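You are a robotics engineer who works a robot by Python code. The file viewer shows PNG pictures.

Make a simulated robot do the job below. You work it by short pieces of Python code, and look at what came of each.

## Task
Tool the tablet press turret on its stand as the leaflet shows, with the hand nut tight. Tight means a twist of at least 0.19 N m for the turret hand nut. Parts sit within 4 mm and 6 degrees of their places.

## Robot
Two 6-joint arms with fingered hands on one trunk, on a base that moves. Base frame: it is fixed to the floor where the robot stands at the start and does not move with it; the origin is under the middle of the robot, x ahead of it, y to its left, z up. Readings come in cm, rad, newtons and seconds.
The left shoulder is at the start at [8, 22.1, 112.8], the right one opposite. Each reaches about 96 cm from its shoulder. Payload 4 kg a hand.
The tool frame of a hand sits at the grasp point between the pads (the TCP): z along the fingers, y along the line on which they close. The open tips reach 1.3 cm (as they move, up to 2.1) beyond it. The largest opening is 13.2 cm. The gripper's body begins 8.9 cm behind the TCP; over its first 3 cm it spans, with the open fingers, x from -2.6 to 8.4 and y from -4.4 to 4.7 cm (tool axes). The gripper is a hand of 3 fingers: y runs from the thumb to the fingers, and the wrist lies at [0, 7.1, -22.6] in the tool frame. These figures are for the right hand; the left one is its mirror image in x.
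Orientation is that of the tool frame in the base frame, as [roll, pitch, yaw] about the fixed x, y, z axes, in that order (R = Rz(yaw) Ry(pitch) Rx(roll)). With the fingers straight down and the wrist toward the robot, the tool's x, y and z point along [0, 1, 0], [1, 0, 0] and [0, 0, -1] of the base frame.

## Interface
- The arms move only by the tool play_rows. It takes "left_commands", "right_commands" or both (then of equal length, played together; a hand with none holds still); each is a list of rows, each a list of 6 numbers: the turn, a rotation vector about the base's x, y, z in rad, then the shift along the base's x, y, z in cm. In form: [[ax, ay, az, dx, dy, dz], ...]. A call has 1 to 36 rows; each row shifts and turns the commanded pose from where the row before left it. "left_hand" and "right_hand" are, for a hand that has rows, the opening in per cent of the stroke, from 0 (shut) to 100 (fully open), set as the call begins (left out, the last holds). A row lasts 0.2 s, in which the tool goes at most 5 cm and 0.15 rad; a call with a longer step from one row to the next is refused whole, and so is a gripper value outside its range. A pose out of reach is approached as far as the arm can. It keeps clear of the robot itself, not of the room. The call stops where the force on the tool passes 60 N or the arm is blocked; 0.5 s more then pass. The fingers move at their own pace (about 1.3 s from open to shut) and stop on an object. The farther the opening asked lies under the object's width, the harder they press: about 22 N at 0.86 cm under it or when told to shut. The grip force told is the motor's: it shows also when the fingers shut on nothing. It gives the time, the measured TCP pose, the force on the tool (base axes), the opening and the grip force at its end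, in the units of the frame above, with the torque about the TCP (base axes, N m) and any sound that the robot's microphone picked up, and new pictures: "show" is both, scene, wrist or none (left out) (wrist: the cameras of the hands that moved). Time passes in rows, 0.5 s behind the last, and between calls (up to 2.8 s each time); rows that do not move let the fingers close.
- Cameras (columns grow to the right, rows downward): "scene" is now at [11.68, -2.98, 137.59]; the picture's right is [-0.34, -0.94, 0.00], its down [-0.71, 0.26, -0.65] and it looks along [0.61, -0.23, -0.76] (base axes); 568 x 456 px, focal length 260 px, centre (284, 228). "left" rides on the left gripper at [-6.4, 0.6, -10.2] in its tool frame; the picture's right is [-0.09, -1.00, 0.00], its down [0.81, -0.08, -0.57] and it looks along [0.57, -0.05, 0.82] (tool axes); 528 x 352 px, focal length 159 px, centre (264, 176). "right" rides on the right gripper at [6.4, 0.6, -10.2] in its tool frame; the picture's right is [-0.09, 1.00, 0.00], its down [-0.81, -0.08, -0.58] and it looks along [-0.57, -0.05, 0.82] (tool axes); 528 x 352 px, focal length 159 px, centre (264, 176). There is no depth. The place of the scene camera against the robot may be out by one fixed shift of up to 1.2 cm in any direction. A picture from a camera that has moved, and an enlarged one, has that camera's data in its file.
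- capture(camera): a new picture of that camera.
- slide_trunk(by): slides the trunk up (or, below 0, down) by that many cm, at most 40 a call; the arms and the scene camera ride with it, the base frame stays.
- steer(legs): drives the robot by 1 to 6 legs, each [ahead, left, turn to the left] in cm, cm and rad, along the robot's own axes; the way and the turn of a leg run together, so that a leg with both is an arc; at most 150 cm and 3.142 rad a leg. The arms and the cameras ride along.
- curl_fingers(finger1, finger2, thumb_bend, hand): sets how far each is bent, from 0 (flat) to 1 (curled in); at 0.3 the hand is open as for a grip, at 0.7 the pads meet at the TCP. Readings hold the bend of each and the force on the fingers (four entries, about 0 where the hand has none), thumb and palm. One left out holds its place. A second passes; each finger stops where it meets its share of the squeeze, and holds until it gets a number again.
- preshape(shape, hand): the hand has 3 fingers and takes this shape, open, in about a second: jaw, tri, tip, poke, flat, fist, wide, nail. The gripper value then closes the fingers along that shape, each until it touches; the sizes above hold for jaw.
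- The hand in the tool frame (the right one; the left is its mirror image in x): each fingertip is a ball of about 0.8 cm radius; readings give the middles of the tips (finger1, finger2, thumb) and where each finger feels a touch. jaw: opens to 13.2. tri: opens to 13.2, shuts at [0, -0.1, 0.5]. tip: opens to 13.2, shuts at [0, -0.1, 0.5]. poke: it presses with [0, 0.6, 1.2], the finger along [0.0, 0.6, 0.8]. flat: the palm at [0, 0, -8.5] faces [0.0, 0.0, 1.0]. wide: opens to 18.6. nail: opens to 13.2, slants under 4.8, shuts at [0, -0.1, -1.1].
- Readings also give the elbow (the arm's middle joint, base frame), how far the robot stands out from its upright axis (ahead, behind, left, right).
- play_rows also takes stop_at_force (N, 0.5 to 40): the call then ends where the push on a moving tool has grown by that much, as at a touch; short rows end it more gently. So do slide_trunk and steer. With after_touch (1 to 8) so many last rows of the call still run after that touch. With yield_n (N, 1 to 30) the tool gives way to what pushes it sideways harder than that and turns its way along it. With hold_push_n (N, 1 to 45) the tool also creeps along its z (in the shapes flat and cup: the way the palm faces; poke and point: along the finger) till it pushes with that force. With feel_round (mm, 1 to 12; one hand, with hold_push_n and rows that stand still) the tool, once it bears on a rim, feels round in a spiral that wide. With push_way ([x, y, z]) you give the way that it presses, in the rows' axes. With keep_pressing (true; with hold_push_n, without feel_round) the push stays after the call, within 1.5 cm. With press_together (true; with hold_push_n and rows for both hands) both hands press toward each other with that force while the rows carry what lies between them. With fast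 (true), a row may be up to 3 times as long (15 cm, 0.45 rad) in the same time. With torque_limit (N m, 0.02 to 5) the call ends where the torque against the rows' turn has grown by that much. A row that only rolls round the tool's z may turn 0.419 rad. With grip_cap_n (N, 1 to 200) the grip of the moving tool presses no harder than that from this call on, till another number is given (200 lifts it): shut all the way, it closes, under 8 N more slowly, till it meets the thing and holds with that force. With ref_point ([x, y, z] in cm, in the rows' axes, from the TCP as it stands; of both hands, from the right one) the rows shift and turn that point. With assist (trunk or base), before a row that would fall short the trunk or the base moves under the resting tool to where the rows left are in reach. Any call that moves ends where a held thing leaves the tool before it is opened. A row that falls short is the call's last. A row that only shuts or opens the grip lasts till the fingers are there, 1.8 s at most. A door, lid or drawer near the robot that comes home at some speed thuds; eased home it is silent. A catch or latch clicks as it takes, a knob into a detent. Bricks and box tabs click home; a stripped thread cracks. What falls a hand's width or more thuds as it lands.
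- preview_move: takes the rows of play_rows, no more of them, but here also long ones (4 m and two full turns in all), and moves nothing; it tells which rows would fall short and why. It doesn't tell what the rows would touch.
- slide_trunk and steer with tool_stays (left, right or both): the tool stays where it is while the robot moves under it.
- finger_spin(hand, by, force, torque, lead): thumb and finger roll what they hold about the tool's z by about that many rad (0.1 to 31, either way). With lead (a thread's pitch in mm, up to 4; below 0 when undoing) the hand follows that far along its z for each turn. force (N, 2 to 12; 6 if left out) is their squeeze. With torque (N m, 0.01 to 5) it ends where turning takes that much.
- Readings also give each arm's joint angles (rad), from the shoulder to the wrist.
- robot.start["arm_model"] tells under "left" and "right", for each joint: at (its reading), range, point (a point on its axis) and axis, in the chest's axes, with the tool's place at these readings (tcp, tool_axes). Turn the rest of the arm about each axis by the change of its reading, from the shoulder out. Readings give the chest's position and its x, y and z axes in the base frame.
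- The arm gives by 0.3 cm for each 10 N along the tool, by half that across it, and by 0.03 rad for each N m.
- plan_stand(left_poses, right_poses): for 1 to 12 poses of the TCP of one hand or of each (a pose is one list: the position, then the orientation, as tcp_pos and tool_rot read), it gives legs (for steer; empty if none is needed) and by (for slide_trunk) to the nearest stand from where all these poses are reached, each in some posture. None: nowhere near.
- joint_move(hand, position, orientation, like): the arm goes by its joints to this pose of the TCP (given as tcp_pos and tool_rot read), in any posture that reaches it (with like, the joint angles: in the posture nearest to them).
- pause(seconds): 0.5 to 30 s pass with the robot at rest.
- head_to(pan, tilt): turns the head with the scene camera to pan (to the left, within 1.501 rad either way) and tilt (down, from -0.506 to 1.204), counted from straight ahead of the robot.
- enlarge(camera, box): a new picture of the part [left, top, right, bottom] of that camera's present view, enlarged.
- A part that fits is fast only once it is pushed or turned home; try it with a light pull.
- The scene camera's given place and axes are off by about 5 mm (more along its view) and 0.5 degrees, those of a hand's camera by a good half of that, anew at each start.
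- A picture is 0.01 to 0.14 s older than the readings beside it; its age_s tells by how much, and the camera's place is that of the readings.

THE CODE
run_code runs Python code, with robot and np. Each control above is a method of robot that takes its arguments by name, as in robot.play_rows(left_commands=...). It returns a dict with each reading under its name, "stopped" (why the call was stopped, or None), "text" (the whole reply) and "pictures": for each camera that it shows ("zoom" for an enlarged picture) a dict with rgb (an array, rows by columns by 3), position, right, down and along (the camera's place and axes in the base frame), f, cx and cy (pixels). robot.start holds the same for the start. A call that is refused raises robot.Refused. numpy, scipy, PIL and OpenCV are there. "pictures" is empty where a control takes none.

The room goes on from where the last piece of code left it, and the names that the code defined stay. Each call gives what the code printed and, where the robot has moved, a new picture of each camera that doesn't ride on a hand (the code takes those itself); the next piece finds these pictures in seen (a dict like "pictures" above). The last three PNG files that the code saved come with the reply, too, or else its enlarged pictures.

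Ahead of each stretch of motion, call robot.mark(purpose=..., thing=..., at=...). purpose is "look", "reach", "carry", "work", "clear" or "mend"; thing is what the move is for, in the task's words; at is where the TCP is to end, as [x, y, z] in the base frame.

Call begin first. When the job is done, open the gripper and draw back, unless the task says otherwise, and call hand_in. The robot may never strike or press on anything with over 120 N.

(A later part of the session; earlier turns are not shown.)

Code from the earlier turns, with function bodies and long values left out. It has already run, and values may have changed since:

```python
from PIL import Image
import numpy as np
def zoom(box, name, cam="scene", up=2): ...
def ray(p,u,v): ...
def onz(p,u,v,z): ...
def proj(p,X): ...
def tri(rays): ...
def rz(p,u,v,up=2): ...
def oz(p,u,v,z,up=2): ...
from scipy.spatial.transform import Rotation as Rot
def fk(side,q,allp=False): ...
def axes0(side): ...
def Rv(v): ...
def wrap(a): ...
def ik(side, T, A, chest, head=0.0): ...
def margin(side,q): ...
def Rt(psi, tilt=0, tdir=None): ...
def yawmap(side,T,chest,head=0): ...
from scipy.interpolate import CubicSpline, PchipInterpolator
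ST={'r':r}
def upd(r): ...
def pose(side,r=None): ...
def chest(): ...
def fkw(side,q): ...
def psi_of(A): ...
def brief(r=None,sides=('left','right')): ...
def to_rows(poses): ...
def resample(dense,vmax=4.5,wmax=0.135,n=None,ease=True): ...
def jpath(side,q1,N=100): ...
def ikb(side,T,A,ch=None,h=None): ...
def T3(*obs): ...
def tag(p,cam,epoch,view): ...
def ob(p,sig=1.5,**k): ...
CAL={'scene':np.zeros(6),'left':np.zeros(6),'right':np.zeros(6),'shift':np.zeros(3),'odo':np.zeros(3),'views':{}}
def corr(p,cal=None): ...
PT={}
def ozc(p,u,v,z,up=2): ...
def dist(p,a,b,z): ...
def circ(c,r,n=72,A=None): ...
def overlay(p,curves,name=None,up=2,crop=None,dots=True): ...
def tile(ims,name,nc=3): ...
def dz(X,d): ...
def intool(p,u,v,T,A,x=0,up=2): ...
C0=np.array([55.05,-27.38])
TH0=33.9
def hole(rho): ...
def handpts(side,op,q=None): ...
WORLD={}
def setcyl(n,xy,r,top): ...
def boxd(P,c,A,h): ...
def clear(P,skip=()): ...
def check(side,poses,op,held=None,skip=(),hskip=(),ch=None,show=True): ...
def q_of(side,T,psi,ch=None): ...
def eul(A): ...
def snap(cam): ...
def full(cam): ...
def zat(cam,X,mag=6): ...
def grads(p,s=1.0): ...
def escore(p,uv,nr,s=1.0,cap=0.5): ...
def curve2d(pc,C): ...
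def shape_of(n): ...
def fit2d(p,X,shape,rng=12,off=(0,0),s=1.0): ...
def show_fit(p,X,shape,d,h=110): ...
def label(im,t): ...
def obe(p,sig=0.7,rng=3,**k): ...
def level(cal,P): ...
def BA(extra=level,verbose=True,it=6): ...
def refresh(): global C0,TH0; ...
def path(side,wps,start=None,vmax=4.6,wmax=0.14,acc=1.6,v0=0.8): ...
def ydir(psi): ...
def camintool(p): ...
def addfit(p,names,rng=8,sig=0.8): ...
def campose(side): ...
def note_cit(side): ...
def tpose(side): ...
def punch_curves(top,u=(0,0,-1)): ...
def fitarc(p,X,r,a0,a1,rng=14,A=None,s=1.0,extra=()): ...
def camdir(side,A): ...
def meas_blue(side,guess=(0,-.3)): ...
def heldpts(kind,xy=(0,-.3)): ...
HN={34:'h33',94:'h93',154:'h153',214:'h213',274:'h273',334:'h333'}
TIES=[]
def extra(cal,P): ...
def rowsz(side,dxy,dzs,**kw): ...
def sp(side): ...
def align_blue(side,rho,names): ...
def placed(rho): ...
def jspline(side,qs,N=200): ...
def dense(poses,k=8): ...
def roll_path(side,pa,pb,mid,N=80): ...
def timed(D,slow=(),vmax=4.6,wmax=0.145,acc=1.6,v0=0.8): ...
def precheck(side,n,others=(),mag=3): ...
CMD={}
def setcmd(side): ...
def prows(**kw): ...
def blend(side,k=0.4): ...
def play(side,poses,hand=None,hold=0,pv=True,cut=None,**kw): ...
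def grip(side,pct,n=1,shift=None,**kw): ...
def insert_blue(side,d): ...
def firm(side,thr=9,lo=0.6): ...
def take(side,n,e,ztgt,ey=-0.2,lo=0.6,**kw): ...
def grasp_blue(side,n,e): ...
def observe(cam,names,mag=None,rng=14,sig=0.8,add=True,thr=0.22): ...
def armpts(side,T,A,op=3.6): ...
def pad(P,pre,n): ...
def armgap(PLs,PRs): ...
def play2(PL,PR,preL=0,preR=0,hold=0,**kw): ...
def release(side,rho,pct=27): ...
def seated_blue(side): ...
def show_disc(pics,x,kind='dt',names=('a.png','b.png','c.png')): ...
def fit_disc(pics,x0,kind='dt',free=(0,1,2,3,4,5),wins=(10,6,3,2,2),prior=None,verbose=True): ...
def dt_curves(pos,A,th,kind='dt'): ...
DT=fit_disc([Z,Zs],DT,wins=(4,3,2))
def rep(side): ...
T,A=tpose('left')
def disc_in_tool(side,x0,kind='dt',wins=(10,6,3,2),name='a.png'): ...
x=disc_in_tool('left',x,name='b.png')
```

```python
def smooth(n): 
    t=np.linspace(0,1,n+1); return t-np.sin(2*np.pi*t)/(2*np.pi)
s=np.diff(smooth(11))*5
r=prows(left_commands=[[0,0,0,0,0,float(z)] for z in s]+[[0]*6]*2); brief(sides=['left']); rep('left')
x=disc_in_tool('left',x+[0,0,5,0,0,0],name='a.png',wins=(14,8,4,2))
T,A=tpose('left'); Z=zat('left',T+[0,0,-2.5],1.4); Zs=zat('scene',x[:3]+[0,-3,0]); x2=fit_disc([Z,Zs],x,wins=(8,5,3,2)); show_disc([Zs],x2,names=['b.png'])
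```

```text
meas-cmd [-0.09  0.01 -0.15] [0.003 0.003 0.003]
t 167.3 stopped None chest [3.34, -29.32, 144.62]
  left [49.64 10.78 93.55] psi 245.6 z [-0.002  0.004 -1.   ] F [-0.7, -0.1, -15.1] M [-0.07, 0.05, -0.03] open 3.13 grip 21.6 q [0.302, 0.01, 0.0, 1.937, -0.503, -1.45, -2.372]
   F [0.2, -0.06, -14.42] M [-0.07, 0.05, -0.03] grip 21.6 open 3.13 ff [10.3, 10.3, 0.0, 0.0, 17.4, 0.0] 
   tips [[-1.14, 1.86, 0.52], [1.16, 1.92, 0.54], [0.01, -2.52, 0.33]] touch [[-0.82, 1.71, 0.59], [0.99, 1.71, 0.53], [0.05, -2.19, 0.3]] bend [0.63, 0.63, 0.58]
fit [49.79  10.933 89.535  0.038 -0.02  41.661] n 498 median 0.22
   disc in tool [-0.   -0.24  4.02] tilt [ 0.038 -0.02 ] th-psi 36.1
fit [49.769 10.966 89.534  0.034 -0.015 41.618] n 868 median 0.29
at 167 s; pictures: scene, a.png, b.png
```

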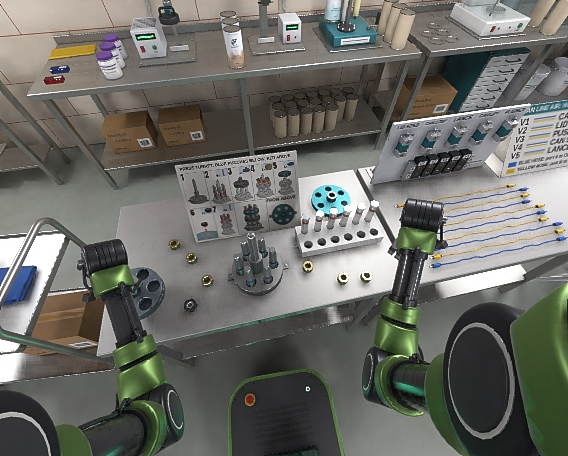

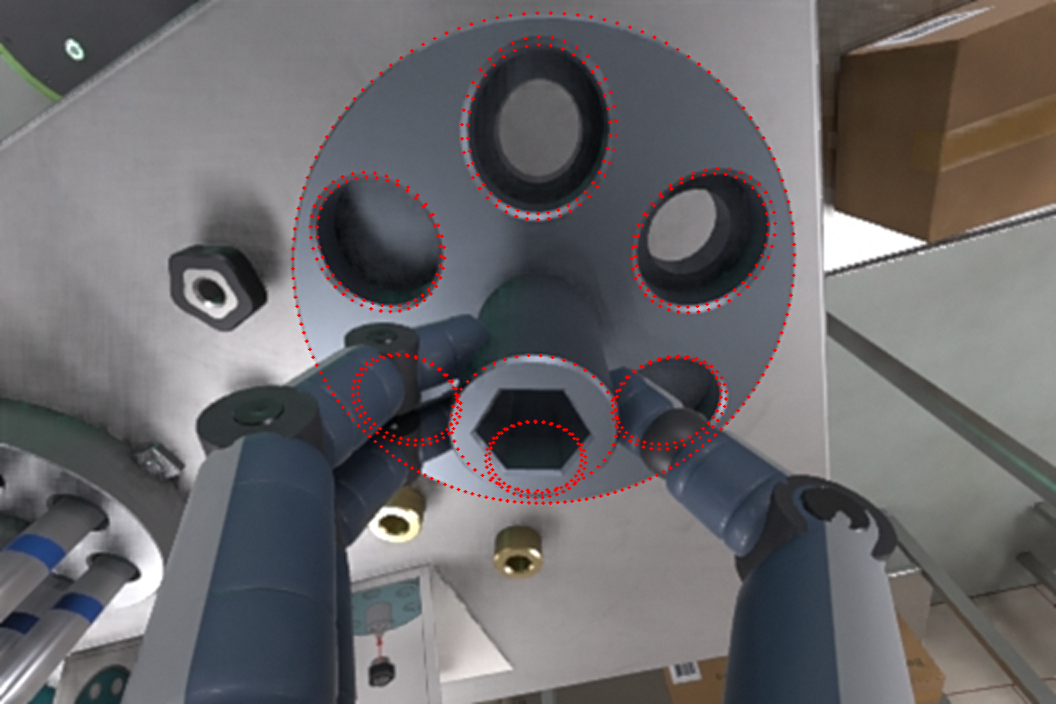

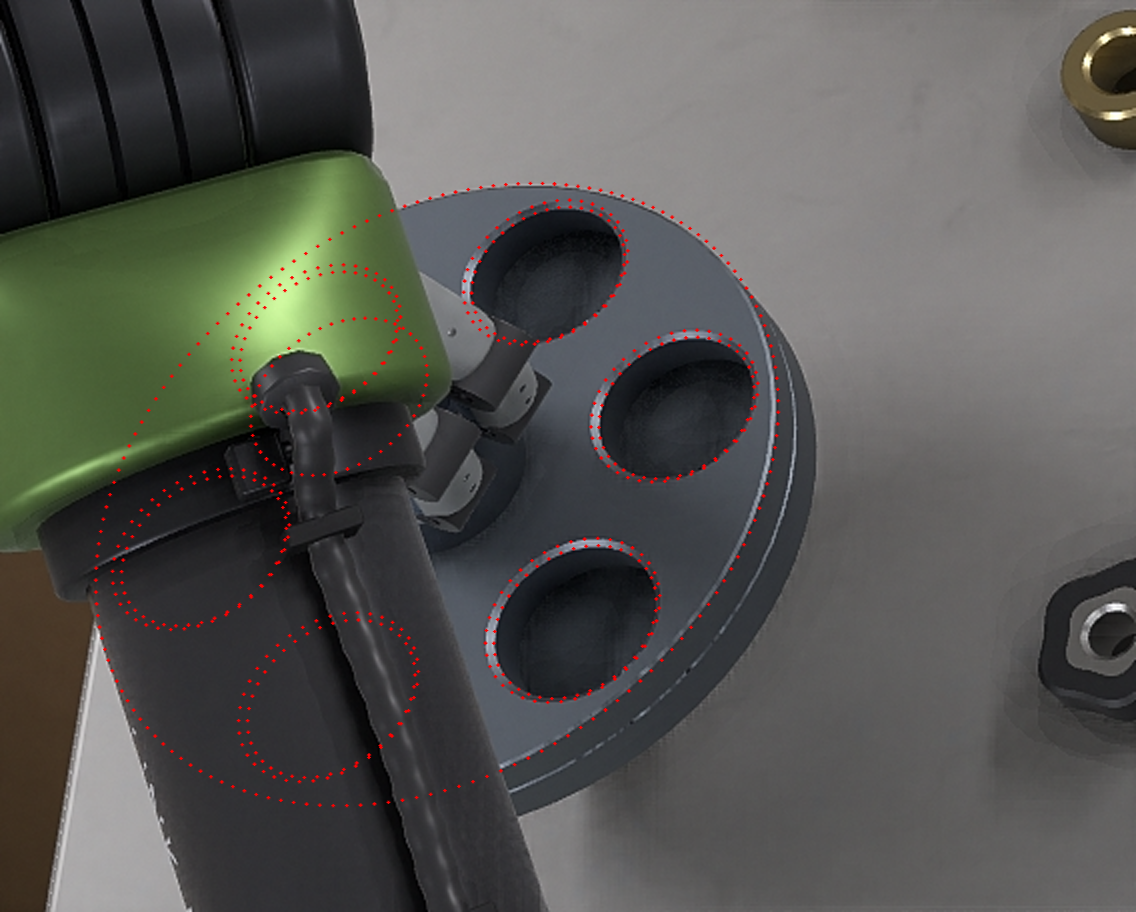

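```python
def grasp_of(side,x):
    T,A=tpose(side); Ad=Rv([x[3],x[4],0])@Rv([0,0,np.radians(x[5])]); return A.T@(x[:3]-T),A.T@Ad
def hand_for(G,pos,th):
    A=Rv([0,0,np.radians(th)])@G[1].T; return np.asarray(pos,float)-A@G[0],A
def disc_for(G,T,A):
    Ad=A@G[1]; n=Ad[:,2]; ax=np.cross([0,0,1],n); th=np.degrees(np.arctan2(*(Rv(-ax)@Ad)[1::-1,0])); return np.r_[T+A@G[0],ax[:2],th]
def gentle(side,wps,Af,n,start):
    T0,A0=start; p0=psi_of(A0); pf=psi_of(Af); W=np.array([list(T0)+[p0]]+[list(w) for w in wps],float); W[-1,3]=pf
    t0=Rot.from_matrix(Rt(p0).T@A0).as_rotvec(); t1=Rot.from_matrix(Rt(pf).T@Af).as_rotvec()
    s=np.r_[0,np.cumsum(np.linalg.norm(np.diff(W[:,:3],axis=0),axis=1))]; f=CubicSpline(s,W,bc_type='natural')
    v=np.ones(n); k=min(10,n//2); ramp=np.sin((np.arange(k)+.5)/k*np.pi/2)**2; v[:k]=ramp; v[-k:]=ramp[::-1]; u=np.r_[0,np.cumsum(v)]/v.sum()
    return [(q[:3],Rt(q[3])@Rv(t0+(t1-t0)*a)) for q,a in zip(f(u*s[-1]),u)]
xm=(x+x2)/2; G=grasp_of('left',xm)
Tf,Af=hand_for(G,[*C0,111.3],TH0-60); print(Tf,psi_of(Af),Af[:,2])
blend('left',.5)
P=gentle('left',[[51,7,100,233],[53.5,-2.5,108.6,212],[55.3,-12,113.9,194],[55.6,-20,115.4,184],[*Tf,0]],Af,36,CMD['left'])
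def discpts(G,kind='dt'):
    h=3.4 if kind=='dt' else 2.2
    P=np.concatenate([circ([0,0,-h+.3],r_,24) for r_ in (8.05,6.5,5,3.5,2)]+[circ([0,0,-.3],8.05,24)]); return np.c_[P@G[1].T+G[0],np.full(len(P),.3)]
for k in ('dt','dthub'): WORLD.pop(k,None)
check('left',P,3.2,discpts(G)); R_=to_rows(P); print('acc',np.abs(np.diff(R_[:,3:],axis=0)).max(0).round(2),'v',np.linalg.norm(R_[:,3:],axis=1).max())
print(np.array([ikb('left',*p) for p in P[::4]]).round(2))
print(robot.preview_move(left_commands=R_.tolist())['text'])
```

```text
[ 54.93009908 -27.61789831 115.32343877] 177.83547309453408 [-0.03894281  0.00576271 -0.99922482]
left n 37 margin 0.09@25 jump 0.04 [('h:thread', 1.1, 26), ('h:hex', 2.56, 26), ('h:table', 5.64, 0), ('h:nut', 6.23, 0), ('thread', 7.23, 36), ('hex', 8.63, 36)]
acc [0.06 0.28 0.25] v 1.850277601145235
[[ 0.3   0.02  0.    1.92 -0.5  -1.45 -2.37]
 [ 0.29  0.02  0.    1.94 -0.49 -1.46 -2.4 ]
 [ 0.25  0.05  0.    2.04 -0.44 -1.54 -2.53]
 [ 0.16  0.11  0.    2.14 -0.38 -1.66 -2.68]
 [ 0.03  0.19  0.    2.2  -0.33 -1.77 -2.78]
 [-0.09  0.29  0.    2.21 -0.29 -1.86 -2.87]
 [-0.23  0.38  0.    2.18 -0.26 -1.91 -2.91]
 [-0.38  0.43  0.    2.12 -0.27 -1.91 -2.9 ]
 [-0.48  0.45  0.    2.07 -0.29 -1.9  -2.88]
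 [-0.5   0.46  0.    2.06 -0.29 -1.9  -2.87]]
every row is in reach
left fingertips at the last pose, as now bent (base frame): [[53.0, -26.4, 114.9], [53.0, -28.8, 114.9], [57.4, -27.7, 114.9]]
at 167 s; pictures: scene
```

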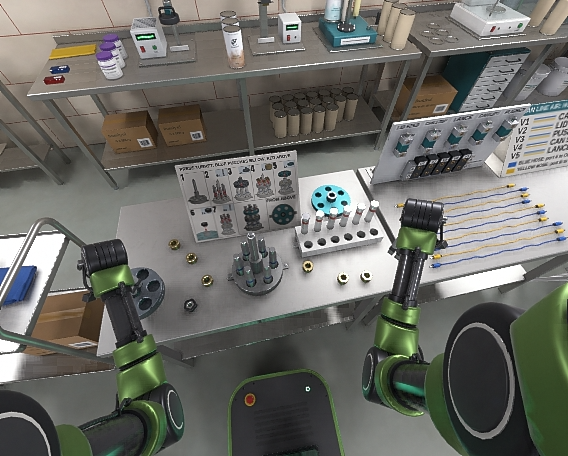

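```python
Tf,Af=hand_for(G,[*C0,111.8],TH0-60)
P=gentle('left',[[51,7,100,233],[53.7,-2.5,109,212],[55.6,-12,114.5,194],[55.8,-20,115.9,184],[*Tf,0]],Af,36,CMD['left'])
m,j,b=check('left',P,3.2,discpts(G)); assert m>0.06
r=play('left',P); rep('left')
T,A=tpose('left'); x=disc_for(G,T,A); print(x.round(3))
x=disc_in_tool('left',x,name='a.png',wins=(14,8,4,2))
Z=zat('left',T+[0,0,-2.5],1.4); Zs=zat('scene',x[:3]+[0,0,-6],5)
overlay(Zs,[np.concatenate(dt_curves(x[:3],Rv([x[3],x[4],0]),x[5]))]+[circ([*hole(k),94.9],.8,24) for k in HN],'b.png')
overlay(full('right'),[circ(x[:3],8.35)],'c.png')
```

```text
left n 37 margin 0.08@26 jump 0.04 [('h:thread', 1.61, 31), ('h:hex', 3.07, 26), ('h:table', 5.64, 0), ('h:nut', 6.23, 0), ('thread', 7.71, 36), ('hex', 9.12, 36)]
   meas-cmd [-0.01 -0.05 -0.06] [ 0.001 -0.001  0.007]
t 175.4 stopped None chest [3.51, -29.4, 144.67]
  left [ 54.77 -27.53 115.84] psi 178.1 z [-0.037  0.004 -0.999] F [0.3, 0.9, -14.8] M [0.01, 0.05, 0.0] open 3.12 grip 21.8 q [-0.503, 0.454, 0.0, 2.086, -0.3, -1.913, -2.873]
   F [0.3, 0.9, -14.8] M [0.01, 0.05, 0.0] grip 21.8 open 3.12 ff [10.4, 10.2, 0.0, 0.0, 17.9, 0.1] 
   tips [[-1.14, 1.86, 0.52], [1.16, 1.92, 0.54], [0.01, -2.52, 0.33]] touch [[-1.0, 1.59, 0.6], [1.02, 1.72, 0.51], [0.04, -2.2, 0.24]] bend [0.64, 0.63, 0.58]
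[ 55.016 -27.633 111.737   0.001  -0.001 -25.716]
fit [ 55.037 -27.66  111.591   0.001  -0.011 -25.196] n 521 median 0.24
   disc in tool [ 0.01 -0.28  4.16] tilt [ 0.001 -0.011] th-psi 36.6
at 175 s; pictures: scene, a.png, b.png, c.png
```

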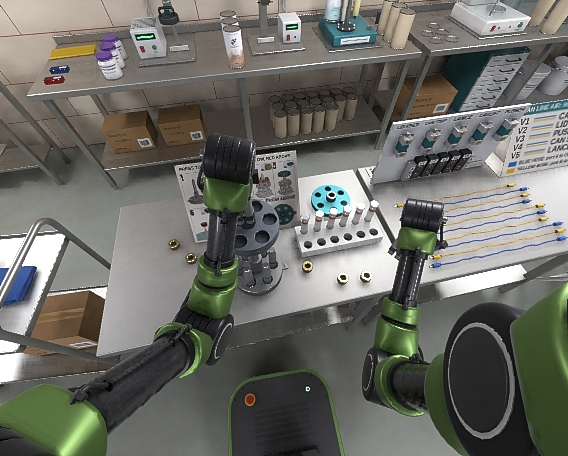

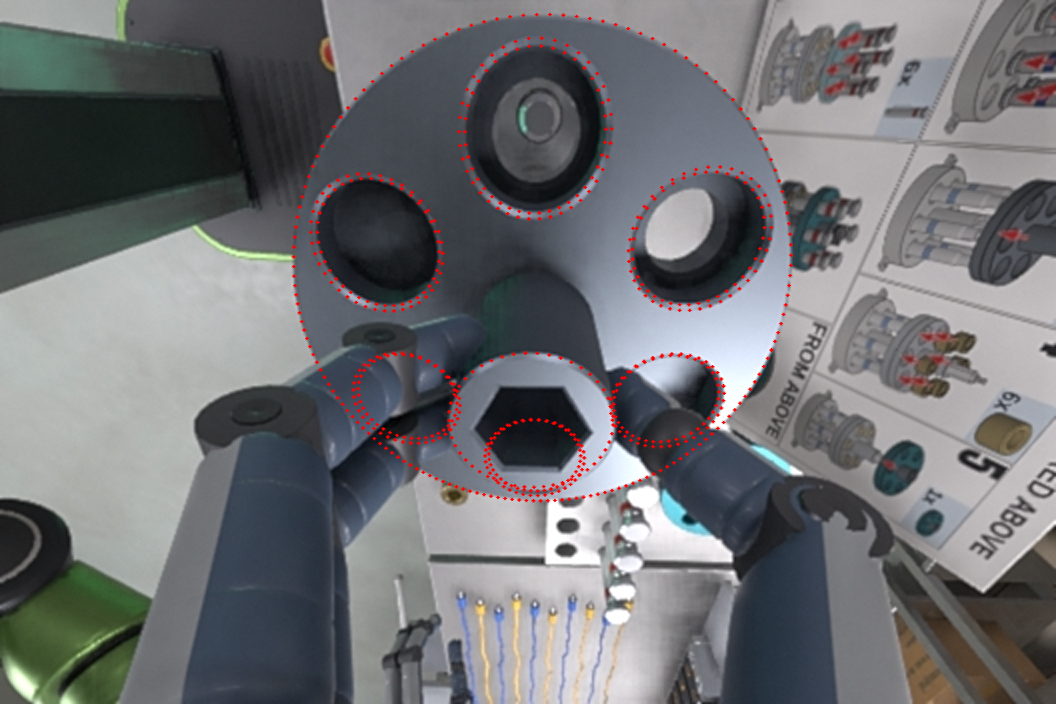

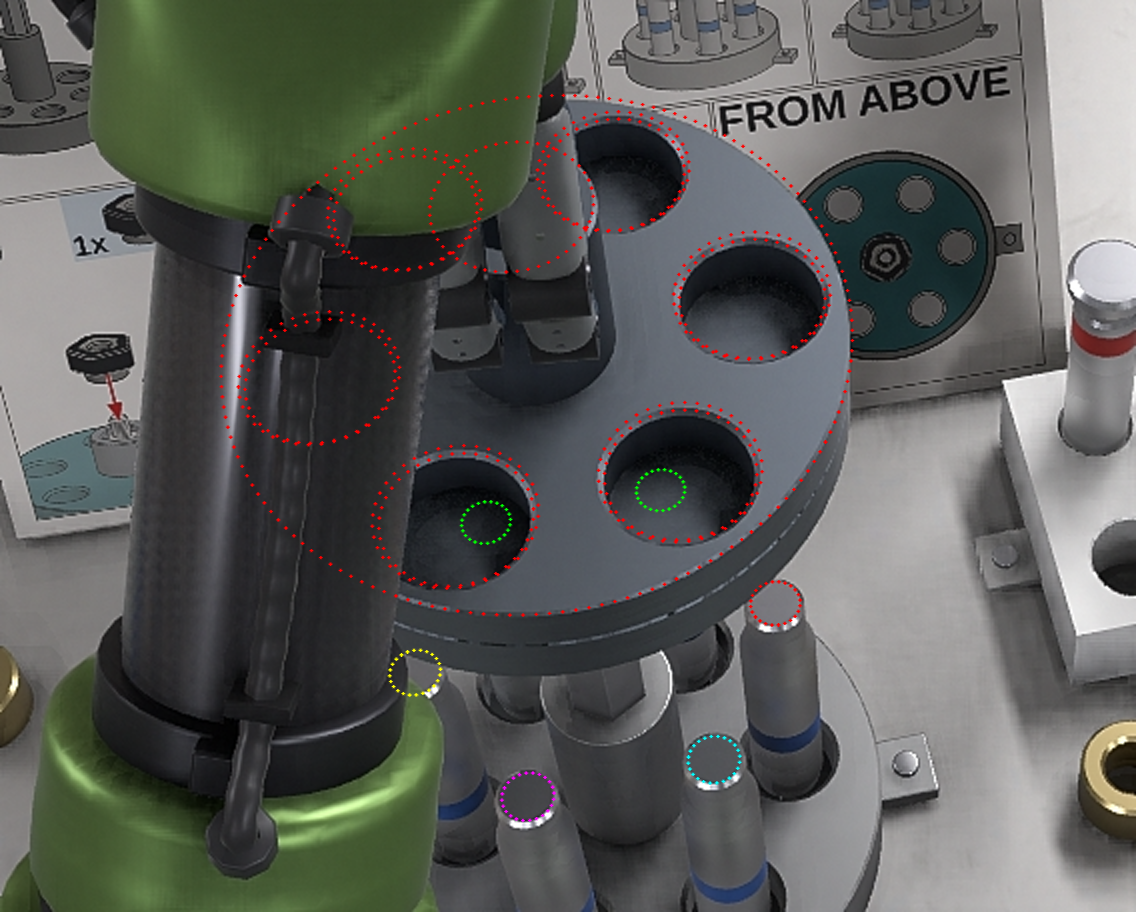

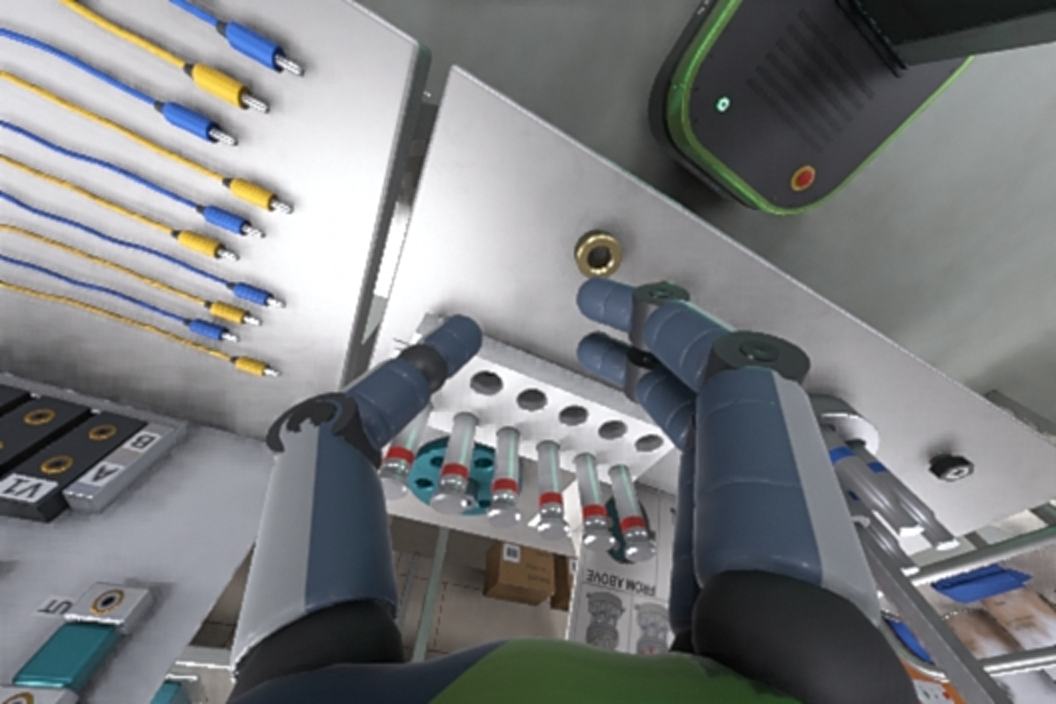

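```python
def enh(z,name,g=0.5):
    im=z['rgb'].astype(float)/255; im=(im/np.percentile(im,97)).clip(0,1)**g; Image.fromarray((im*255).astype('uint8')).resize((im.shape[1]*2,im.shape[0]*2),Image.LANCZOS).save(name)
zp=zat('left',[*hole(154),x[2]-.8],4); enh(zp,'a.png')
zq=zat('scene',[*hole(214),x[2]-.8],6); enh(zq,'b.png')
for k in HN: PT['bS%d'%k]=np.r_[hole(k),94.9]
ims=observe('left',['bS94','dR1','r1','r2','r3','r4'],rng=12)+observe('scene',['bS154','bS214','bS274','dR1','r1','dL2'],rng=4); tile(ims,'c.png',6)
```

```text
at 175 s; pictures: a.png, b.png, c.png
```

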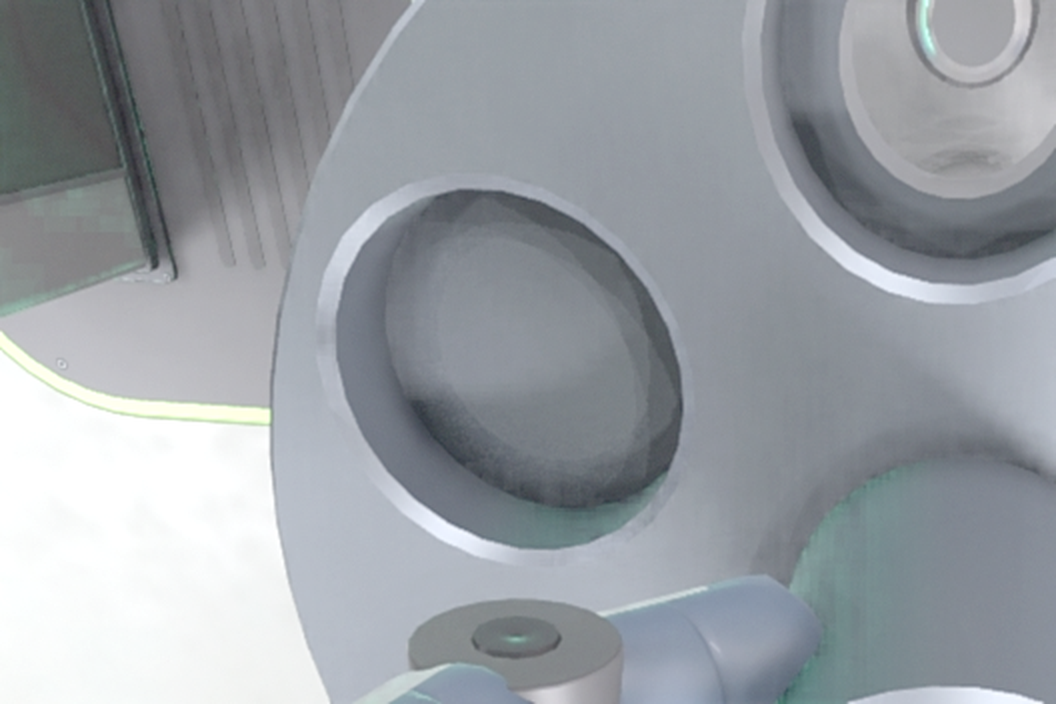

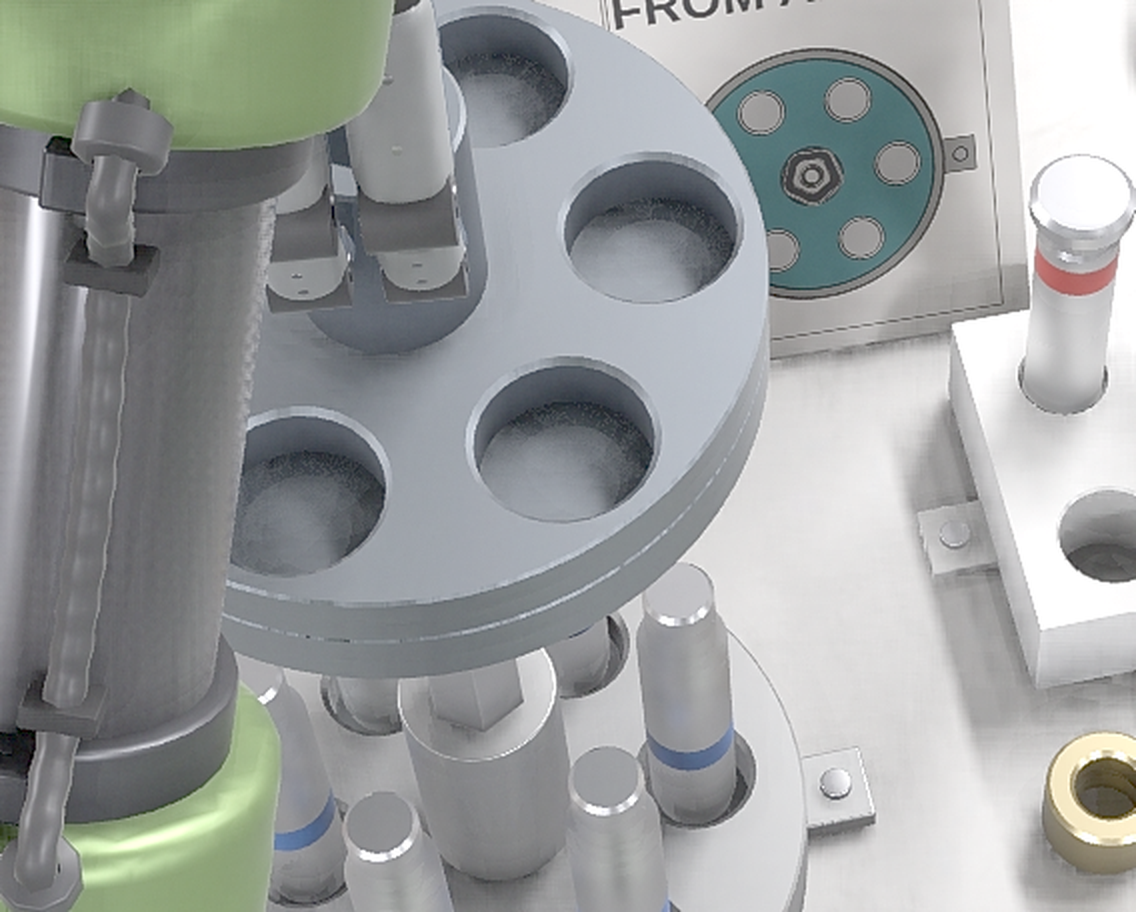

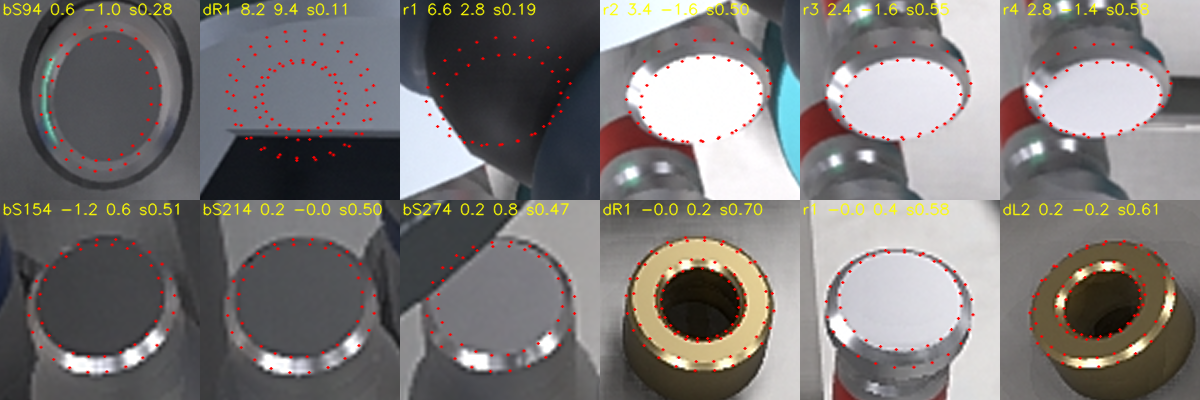

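```python
def extra(cal,P):
    out=list(level(cal,P))
    for n,T,A,xy,s in TIES: out+=list(((A.T@(P[n]-T))[:2]-xy)/s)
    for k,h in HN.items():
        if 'bS%d'%k in P: out+=list((P['bS%d'%k]-P[h]-[0,0,11.1])/[.05,.05,.08])
    return np.array(out)
BA(extra,verbose=False); refresh(); print({k:v.round(3).tolist() for k,v in CAL['views'].items() if '175' in k})
Zs=zat('scene',x[:3]+[0,-2,0])
xw=fit_disc([Z],x,wins=(4,3,2)); x2=fit_disc([Z,Zs],x,wins=(6,4,3,2))
def disc_err(x,h=3.4):
    n=Rv([x[3],x[4],0])[:,2]; b=x[:3]-n*h; print('bottom',b.round(2),'err xy',(b[:2]-C0).round(2),'tilt',x[3:5].round(3),'rot %.2f'%((x[5]-TH0+30)%60-30)); return b
disc_err(xw); disc_err(x2); show_disc([Z,Zs],x2)
```

```text
C0 [ 55.02 -27.6 ] TH0 33.91 R 5.802 z 83.82
{'l@175.4': [-0.001, 0.0, -0.002, -0.021, -0.017, 0.012], 's@175.4': [-0.0, -0.0, 0.0, 0.004, -0.008, 0.005]}
fit [ 54.995 -27.694 111.595   0.001  -0.01  -25.356] n 510 median 0.24
fit [ 54.977 -27.655 111.551   0.008  -0.009 -25.594] n 958 median 0.35
bottom [ 55.03 -27.69 108.2 ] err xy [ 0.01 -0.09] tilt [ 0.001 -0.01 ] rot 0.74
bottom [ 55.01 -27.63 108.15] err xy [-0.01 -0.03] tilt [ 0.008 -0.009] rot 0.50
at 175 s; pictures: a.png, b.png
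```

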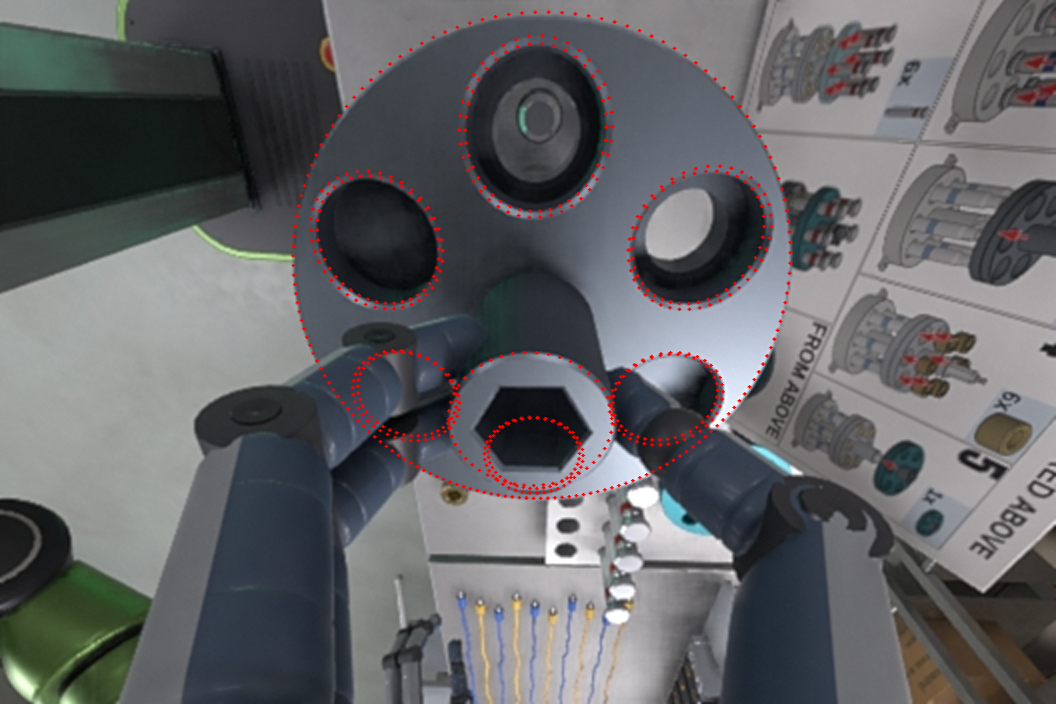

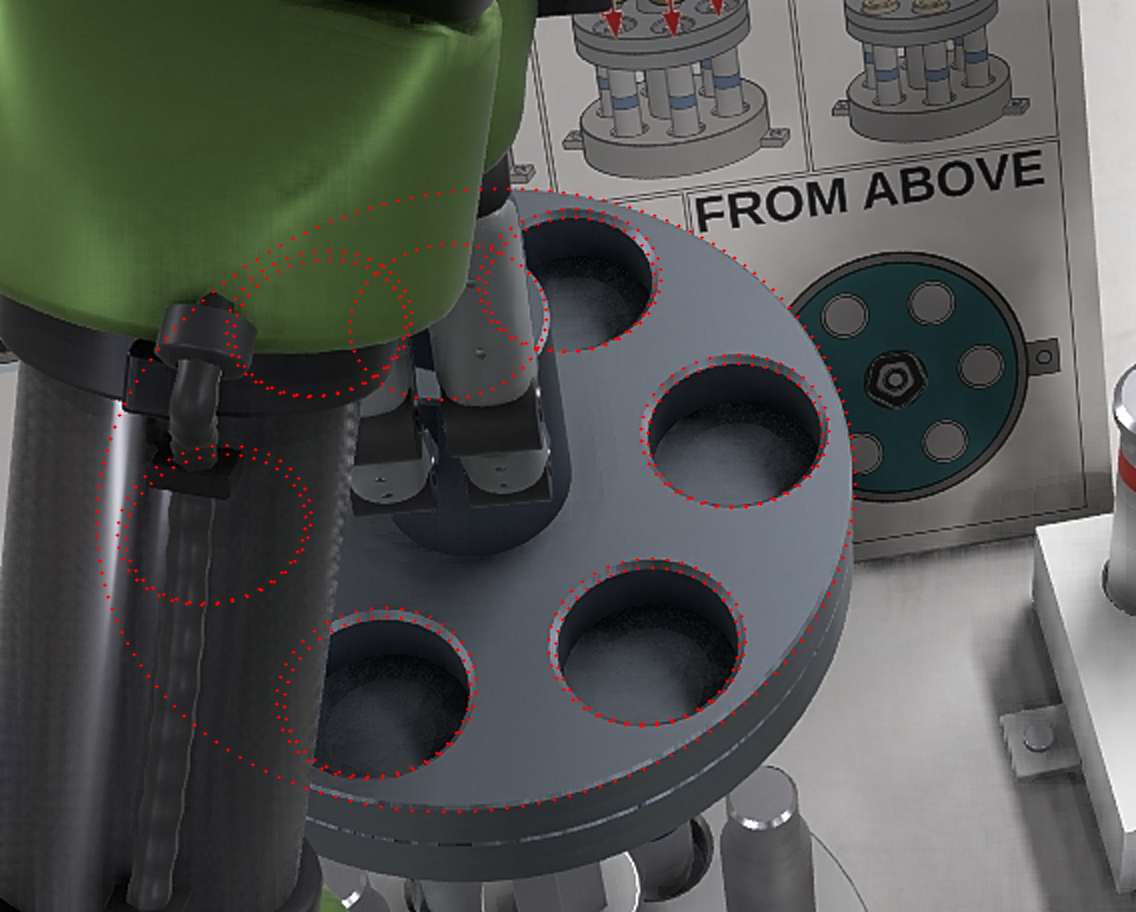

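```python
dzs=[.05,.15,.3,.4,.4,.4,.35,.3,.3,.3,.3,.35,.4]+[.5]*15+[.4,.3,.2,.1]
print(sum(dzs))
rows=[[0,0,0,0,0,-z] for z in dzs]
for i in range(5): rows[i][:5]=[-.001,.0016,-.002,.006,.014]
robot.mark(purpose="carry", thing="die table", at=[*C0,99.1])
r=prows(left_commands=rows,stop_at_force=11); brief(sides=['left']); rep('left')
G=grasp_of('left',x2) if False else G
T,A=tpose('left'); x=disc_for(G,T,A); x[2]-=.15
Z=zat('left',T+[0,0,-2.5],1.4); Zs=zat('scene',x[:3]+[0,-2,-3])
x=fit_disc([Z],x,wins=(12,8,4,2)); x2=fit_disc([Z,Zs],x,wins=(6,4,3,2)); disc_err(x2); show_disc([Z,Zs],x2); print((A.T@(x2[:3]-T)).round(2))
```

```text
12.5
   meas-cmd [ 0.14 -0.03  0.1 ] [-0.001 -0.004 -0.003]
t 182.1 stopped None chest [3.51, -29.36, 144.67]
  left [ 55.   -27.56 103.26] psi 177.2 z [-0.044  0.    -0.999] F [0.7, 1.5, -13.8] M [0.01, 0.06, 0.03] open 3.11 grip 21.9 q [-0.494, 0.243, 0.0, 1.958, -0.26, -1.59, -2.791]
   F [0.7, 1.5, -13.8] M [0.01, 0.06, 0.03] grip 21.9 open 3.11 ff [10.9, 10.0, 0.0, 0.1, 18.6, 0.1] 
   tips [[-1.14, 1.86, 0.52], [1.16, 1.92, 0.54], [0.05, -2.55, 0.3]] touch [[-0.99, 1.54, 0.51], [1.09, 1.67, 0.46], [-0.05, -2.26, 0.31]] bend [0.64, 0.63, 0.58]
fit [ 55.236 -27.625  99.057  -0.007  -0.009 -25.91 ] n 527 median 0.23
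fit [ 55.183 -27.616  98.851   0.009  -0.005 -26.2  ] n 976 median 0.36
bottom [ 55.2  -27.59  95.45] err xy [0.18 0.01] tilt [ 0.009 -0.005] rot -0.11
[ 0.   -0.28  4.54]
at 182 s; pictures: scene, a.png, b.png
```

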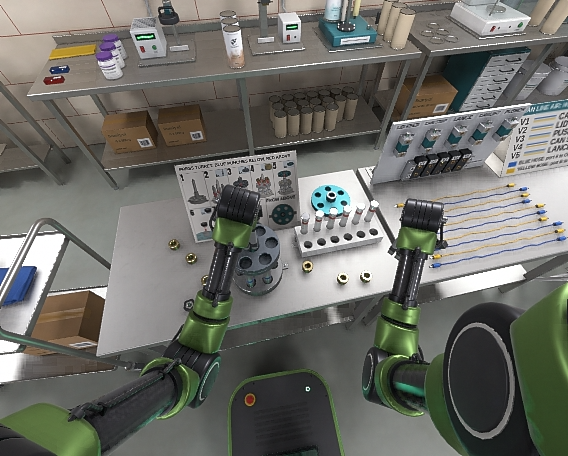

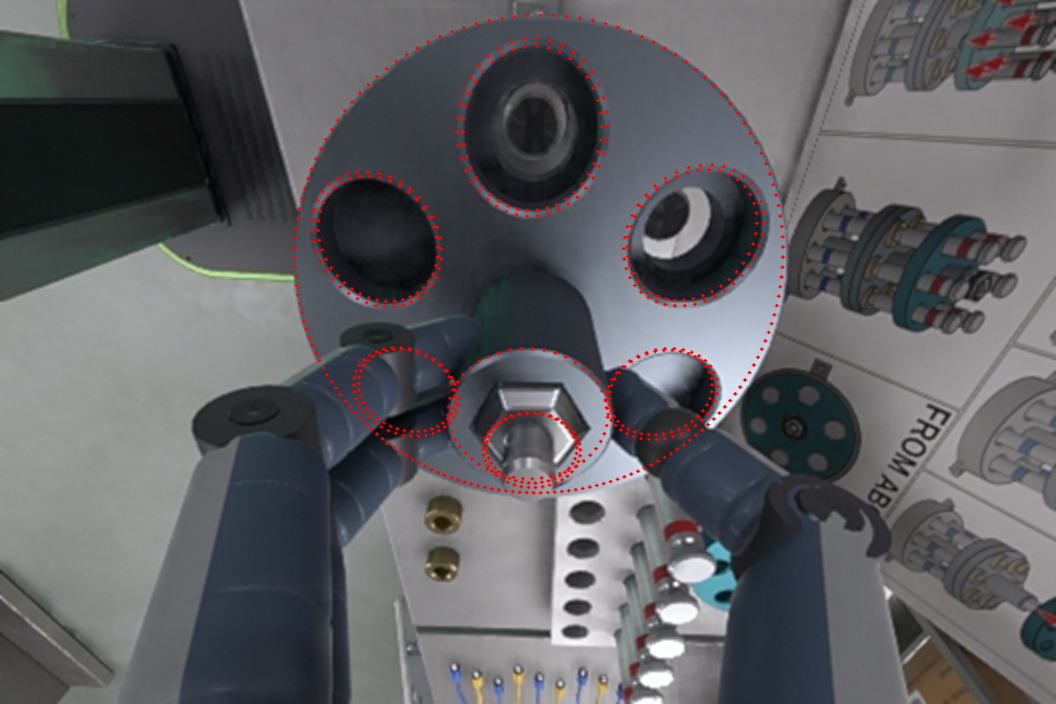

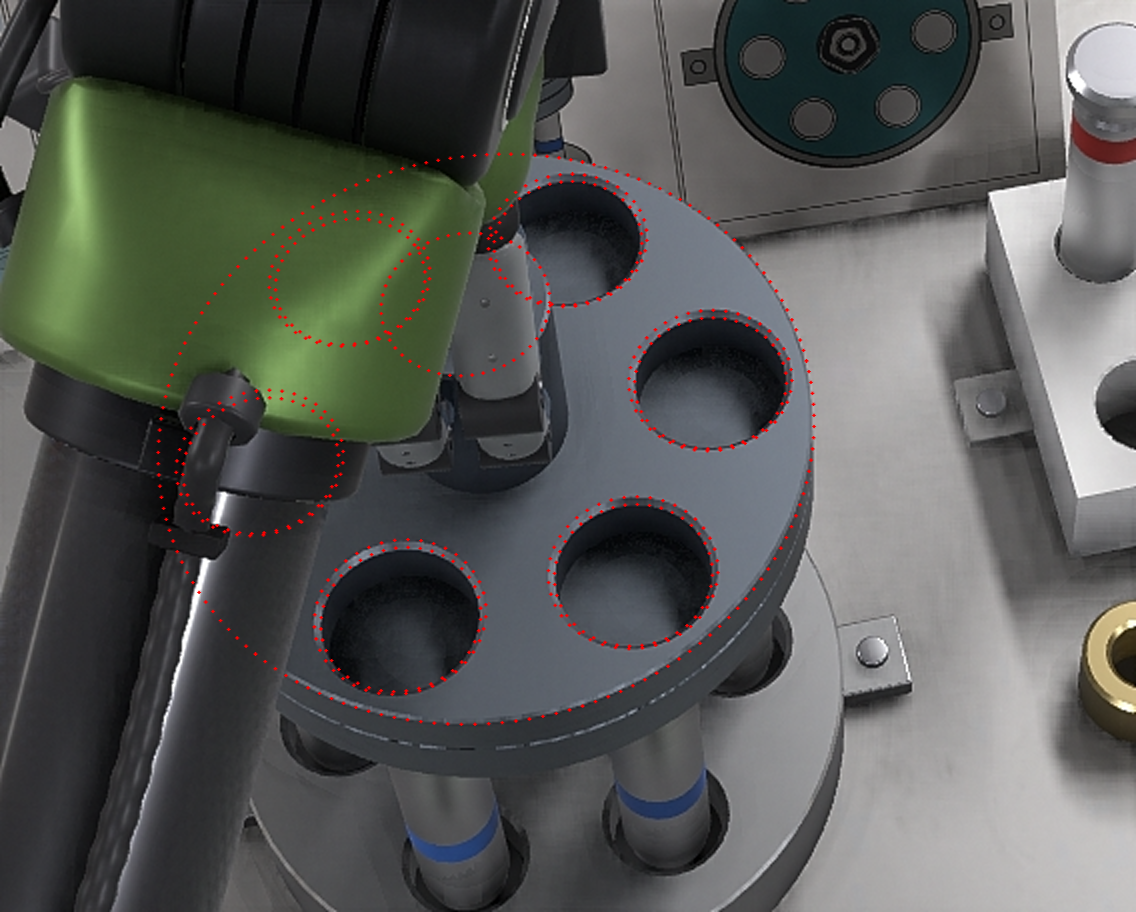

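```python
dzs=[.1,.2,.25,.25,.25,.3,.35,.35,.35,.3,.3,.3]+[.15]*11
print(sum(dzs))
rows=[[0,0,0,0,0,-z] for z in dzs]; rows[0][3:5]=[-.04,.02]; rows[1][3:5]=[-.04,.02]
r=prows(left_commands=rows,stop_at_force=14); brief(sides=['left']); rep('left'); print([l for l in r['text'].split('\n') if 'sound' in l or 'hear' in l])
T,A=tpose('left'); x=disc_for(G,T,A); x[2]-=.3
Z=zat('left',T+[0,0,-2.5],1.4); Zs=zat('scene',x[:3]+[0,-2,-3])
x=fit_disc([Z],x,wins=(12,8,4,2)); x2=fit_disc([Z,Zs],x,wins=(6,4,3,2)); disc_err(x2); show_disc([Z,Zs],x2); print((A.T@(x2[:3]-T)).round(2),PT['collar'])
```

```text
4.95
t 186.7 stopped stopped in row 21 (left hand): the force on the tool changed by as much as was asked; the commanded pose now lies on the row's line, as far along as the tool got chest [3.41, -29.55, 144.6]
  left [ 55.08 -27.51  99.46] psi 177.1 z [-0.044  0.    -0.999] F [-0.1, -0.5, -9.2] M [0.0, 0.03, -0.01] open 3.03 grip 22.5 q [-0.49, 0.197, 0.0, 1.897, -0.257, -1.485, -2.766]
   F [-0.1, -0.5, -9.2] M [0.0, 0.03, -0.01] grip 22.5 open 3.03 ff [11.9, 11.1, 0.0, 0.0, 20.0, 0.0] 
   tips [[-1.26, 1.81, 0.57], [1.16, 1.92, 0.54], [0.05, -2.55, 0.3]] touch [[-1.03, 1.6, 0.65], [1.01, 1.59, 0.51], [0.02, -2.4, 0.32]] bend [0.64, 0.64, 0.58]
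[]
fit [ 55.063 -27.583  94.934  -0.01   -0.002 -26.079] n 476 median 0.25
fit [ 55.086 -27.571  94.933  -0.006   0.006 -26.175] n 909 median 0.25
bottom [ 55.06 -27.59  91.53] err xy [0.05 0.01] tilt [-0.006  0.006] rot -0.08
[ 0.02 -0.36  4.52] [ 55.01701712 -27.62373422  91.5408727 ]
at 187 s; pictures: scene, a.png, b.png
```

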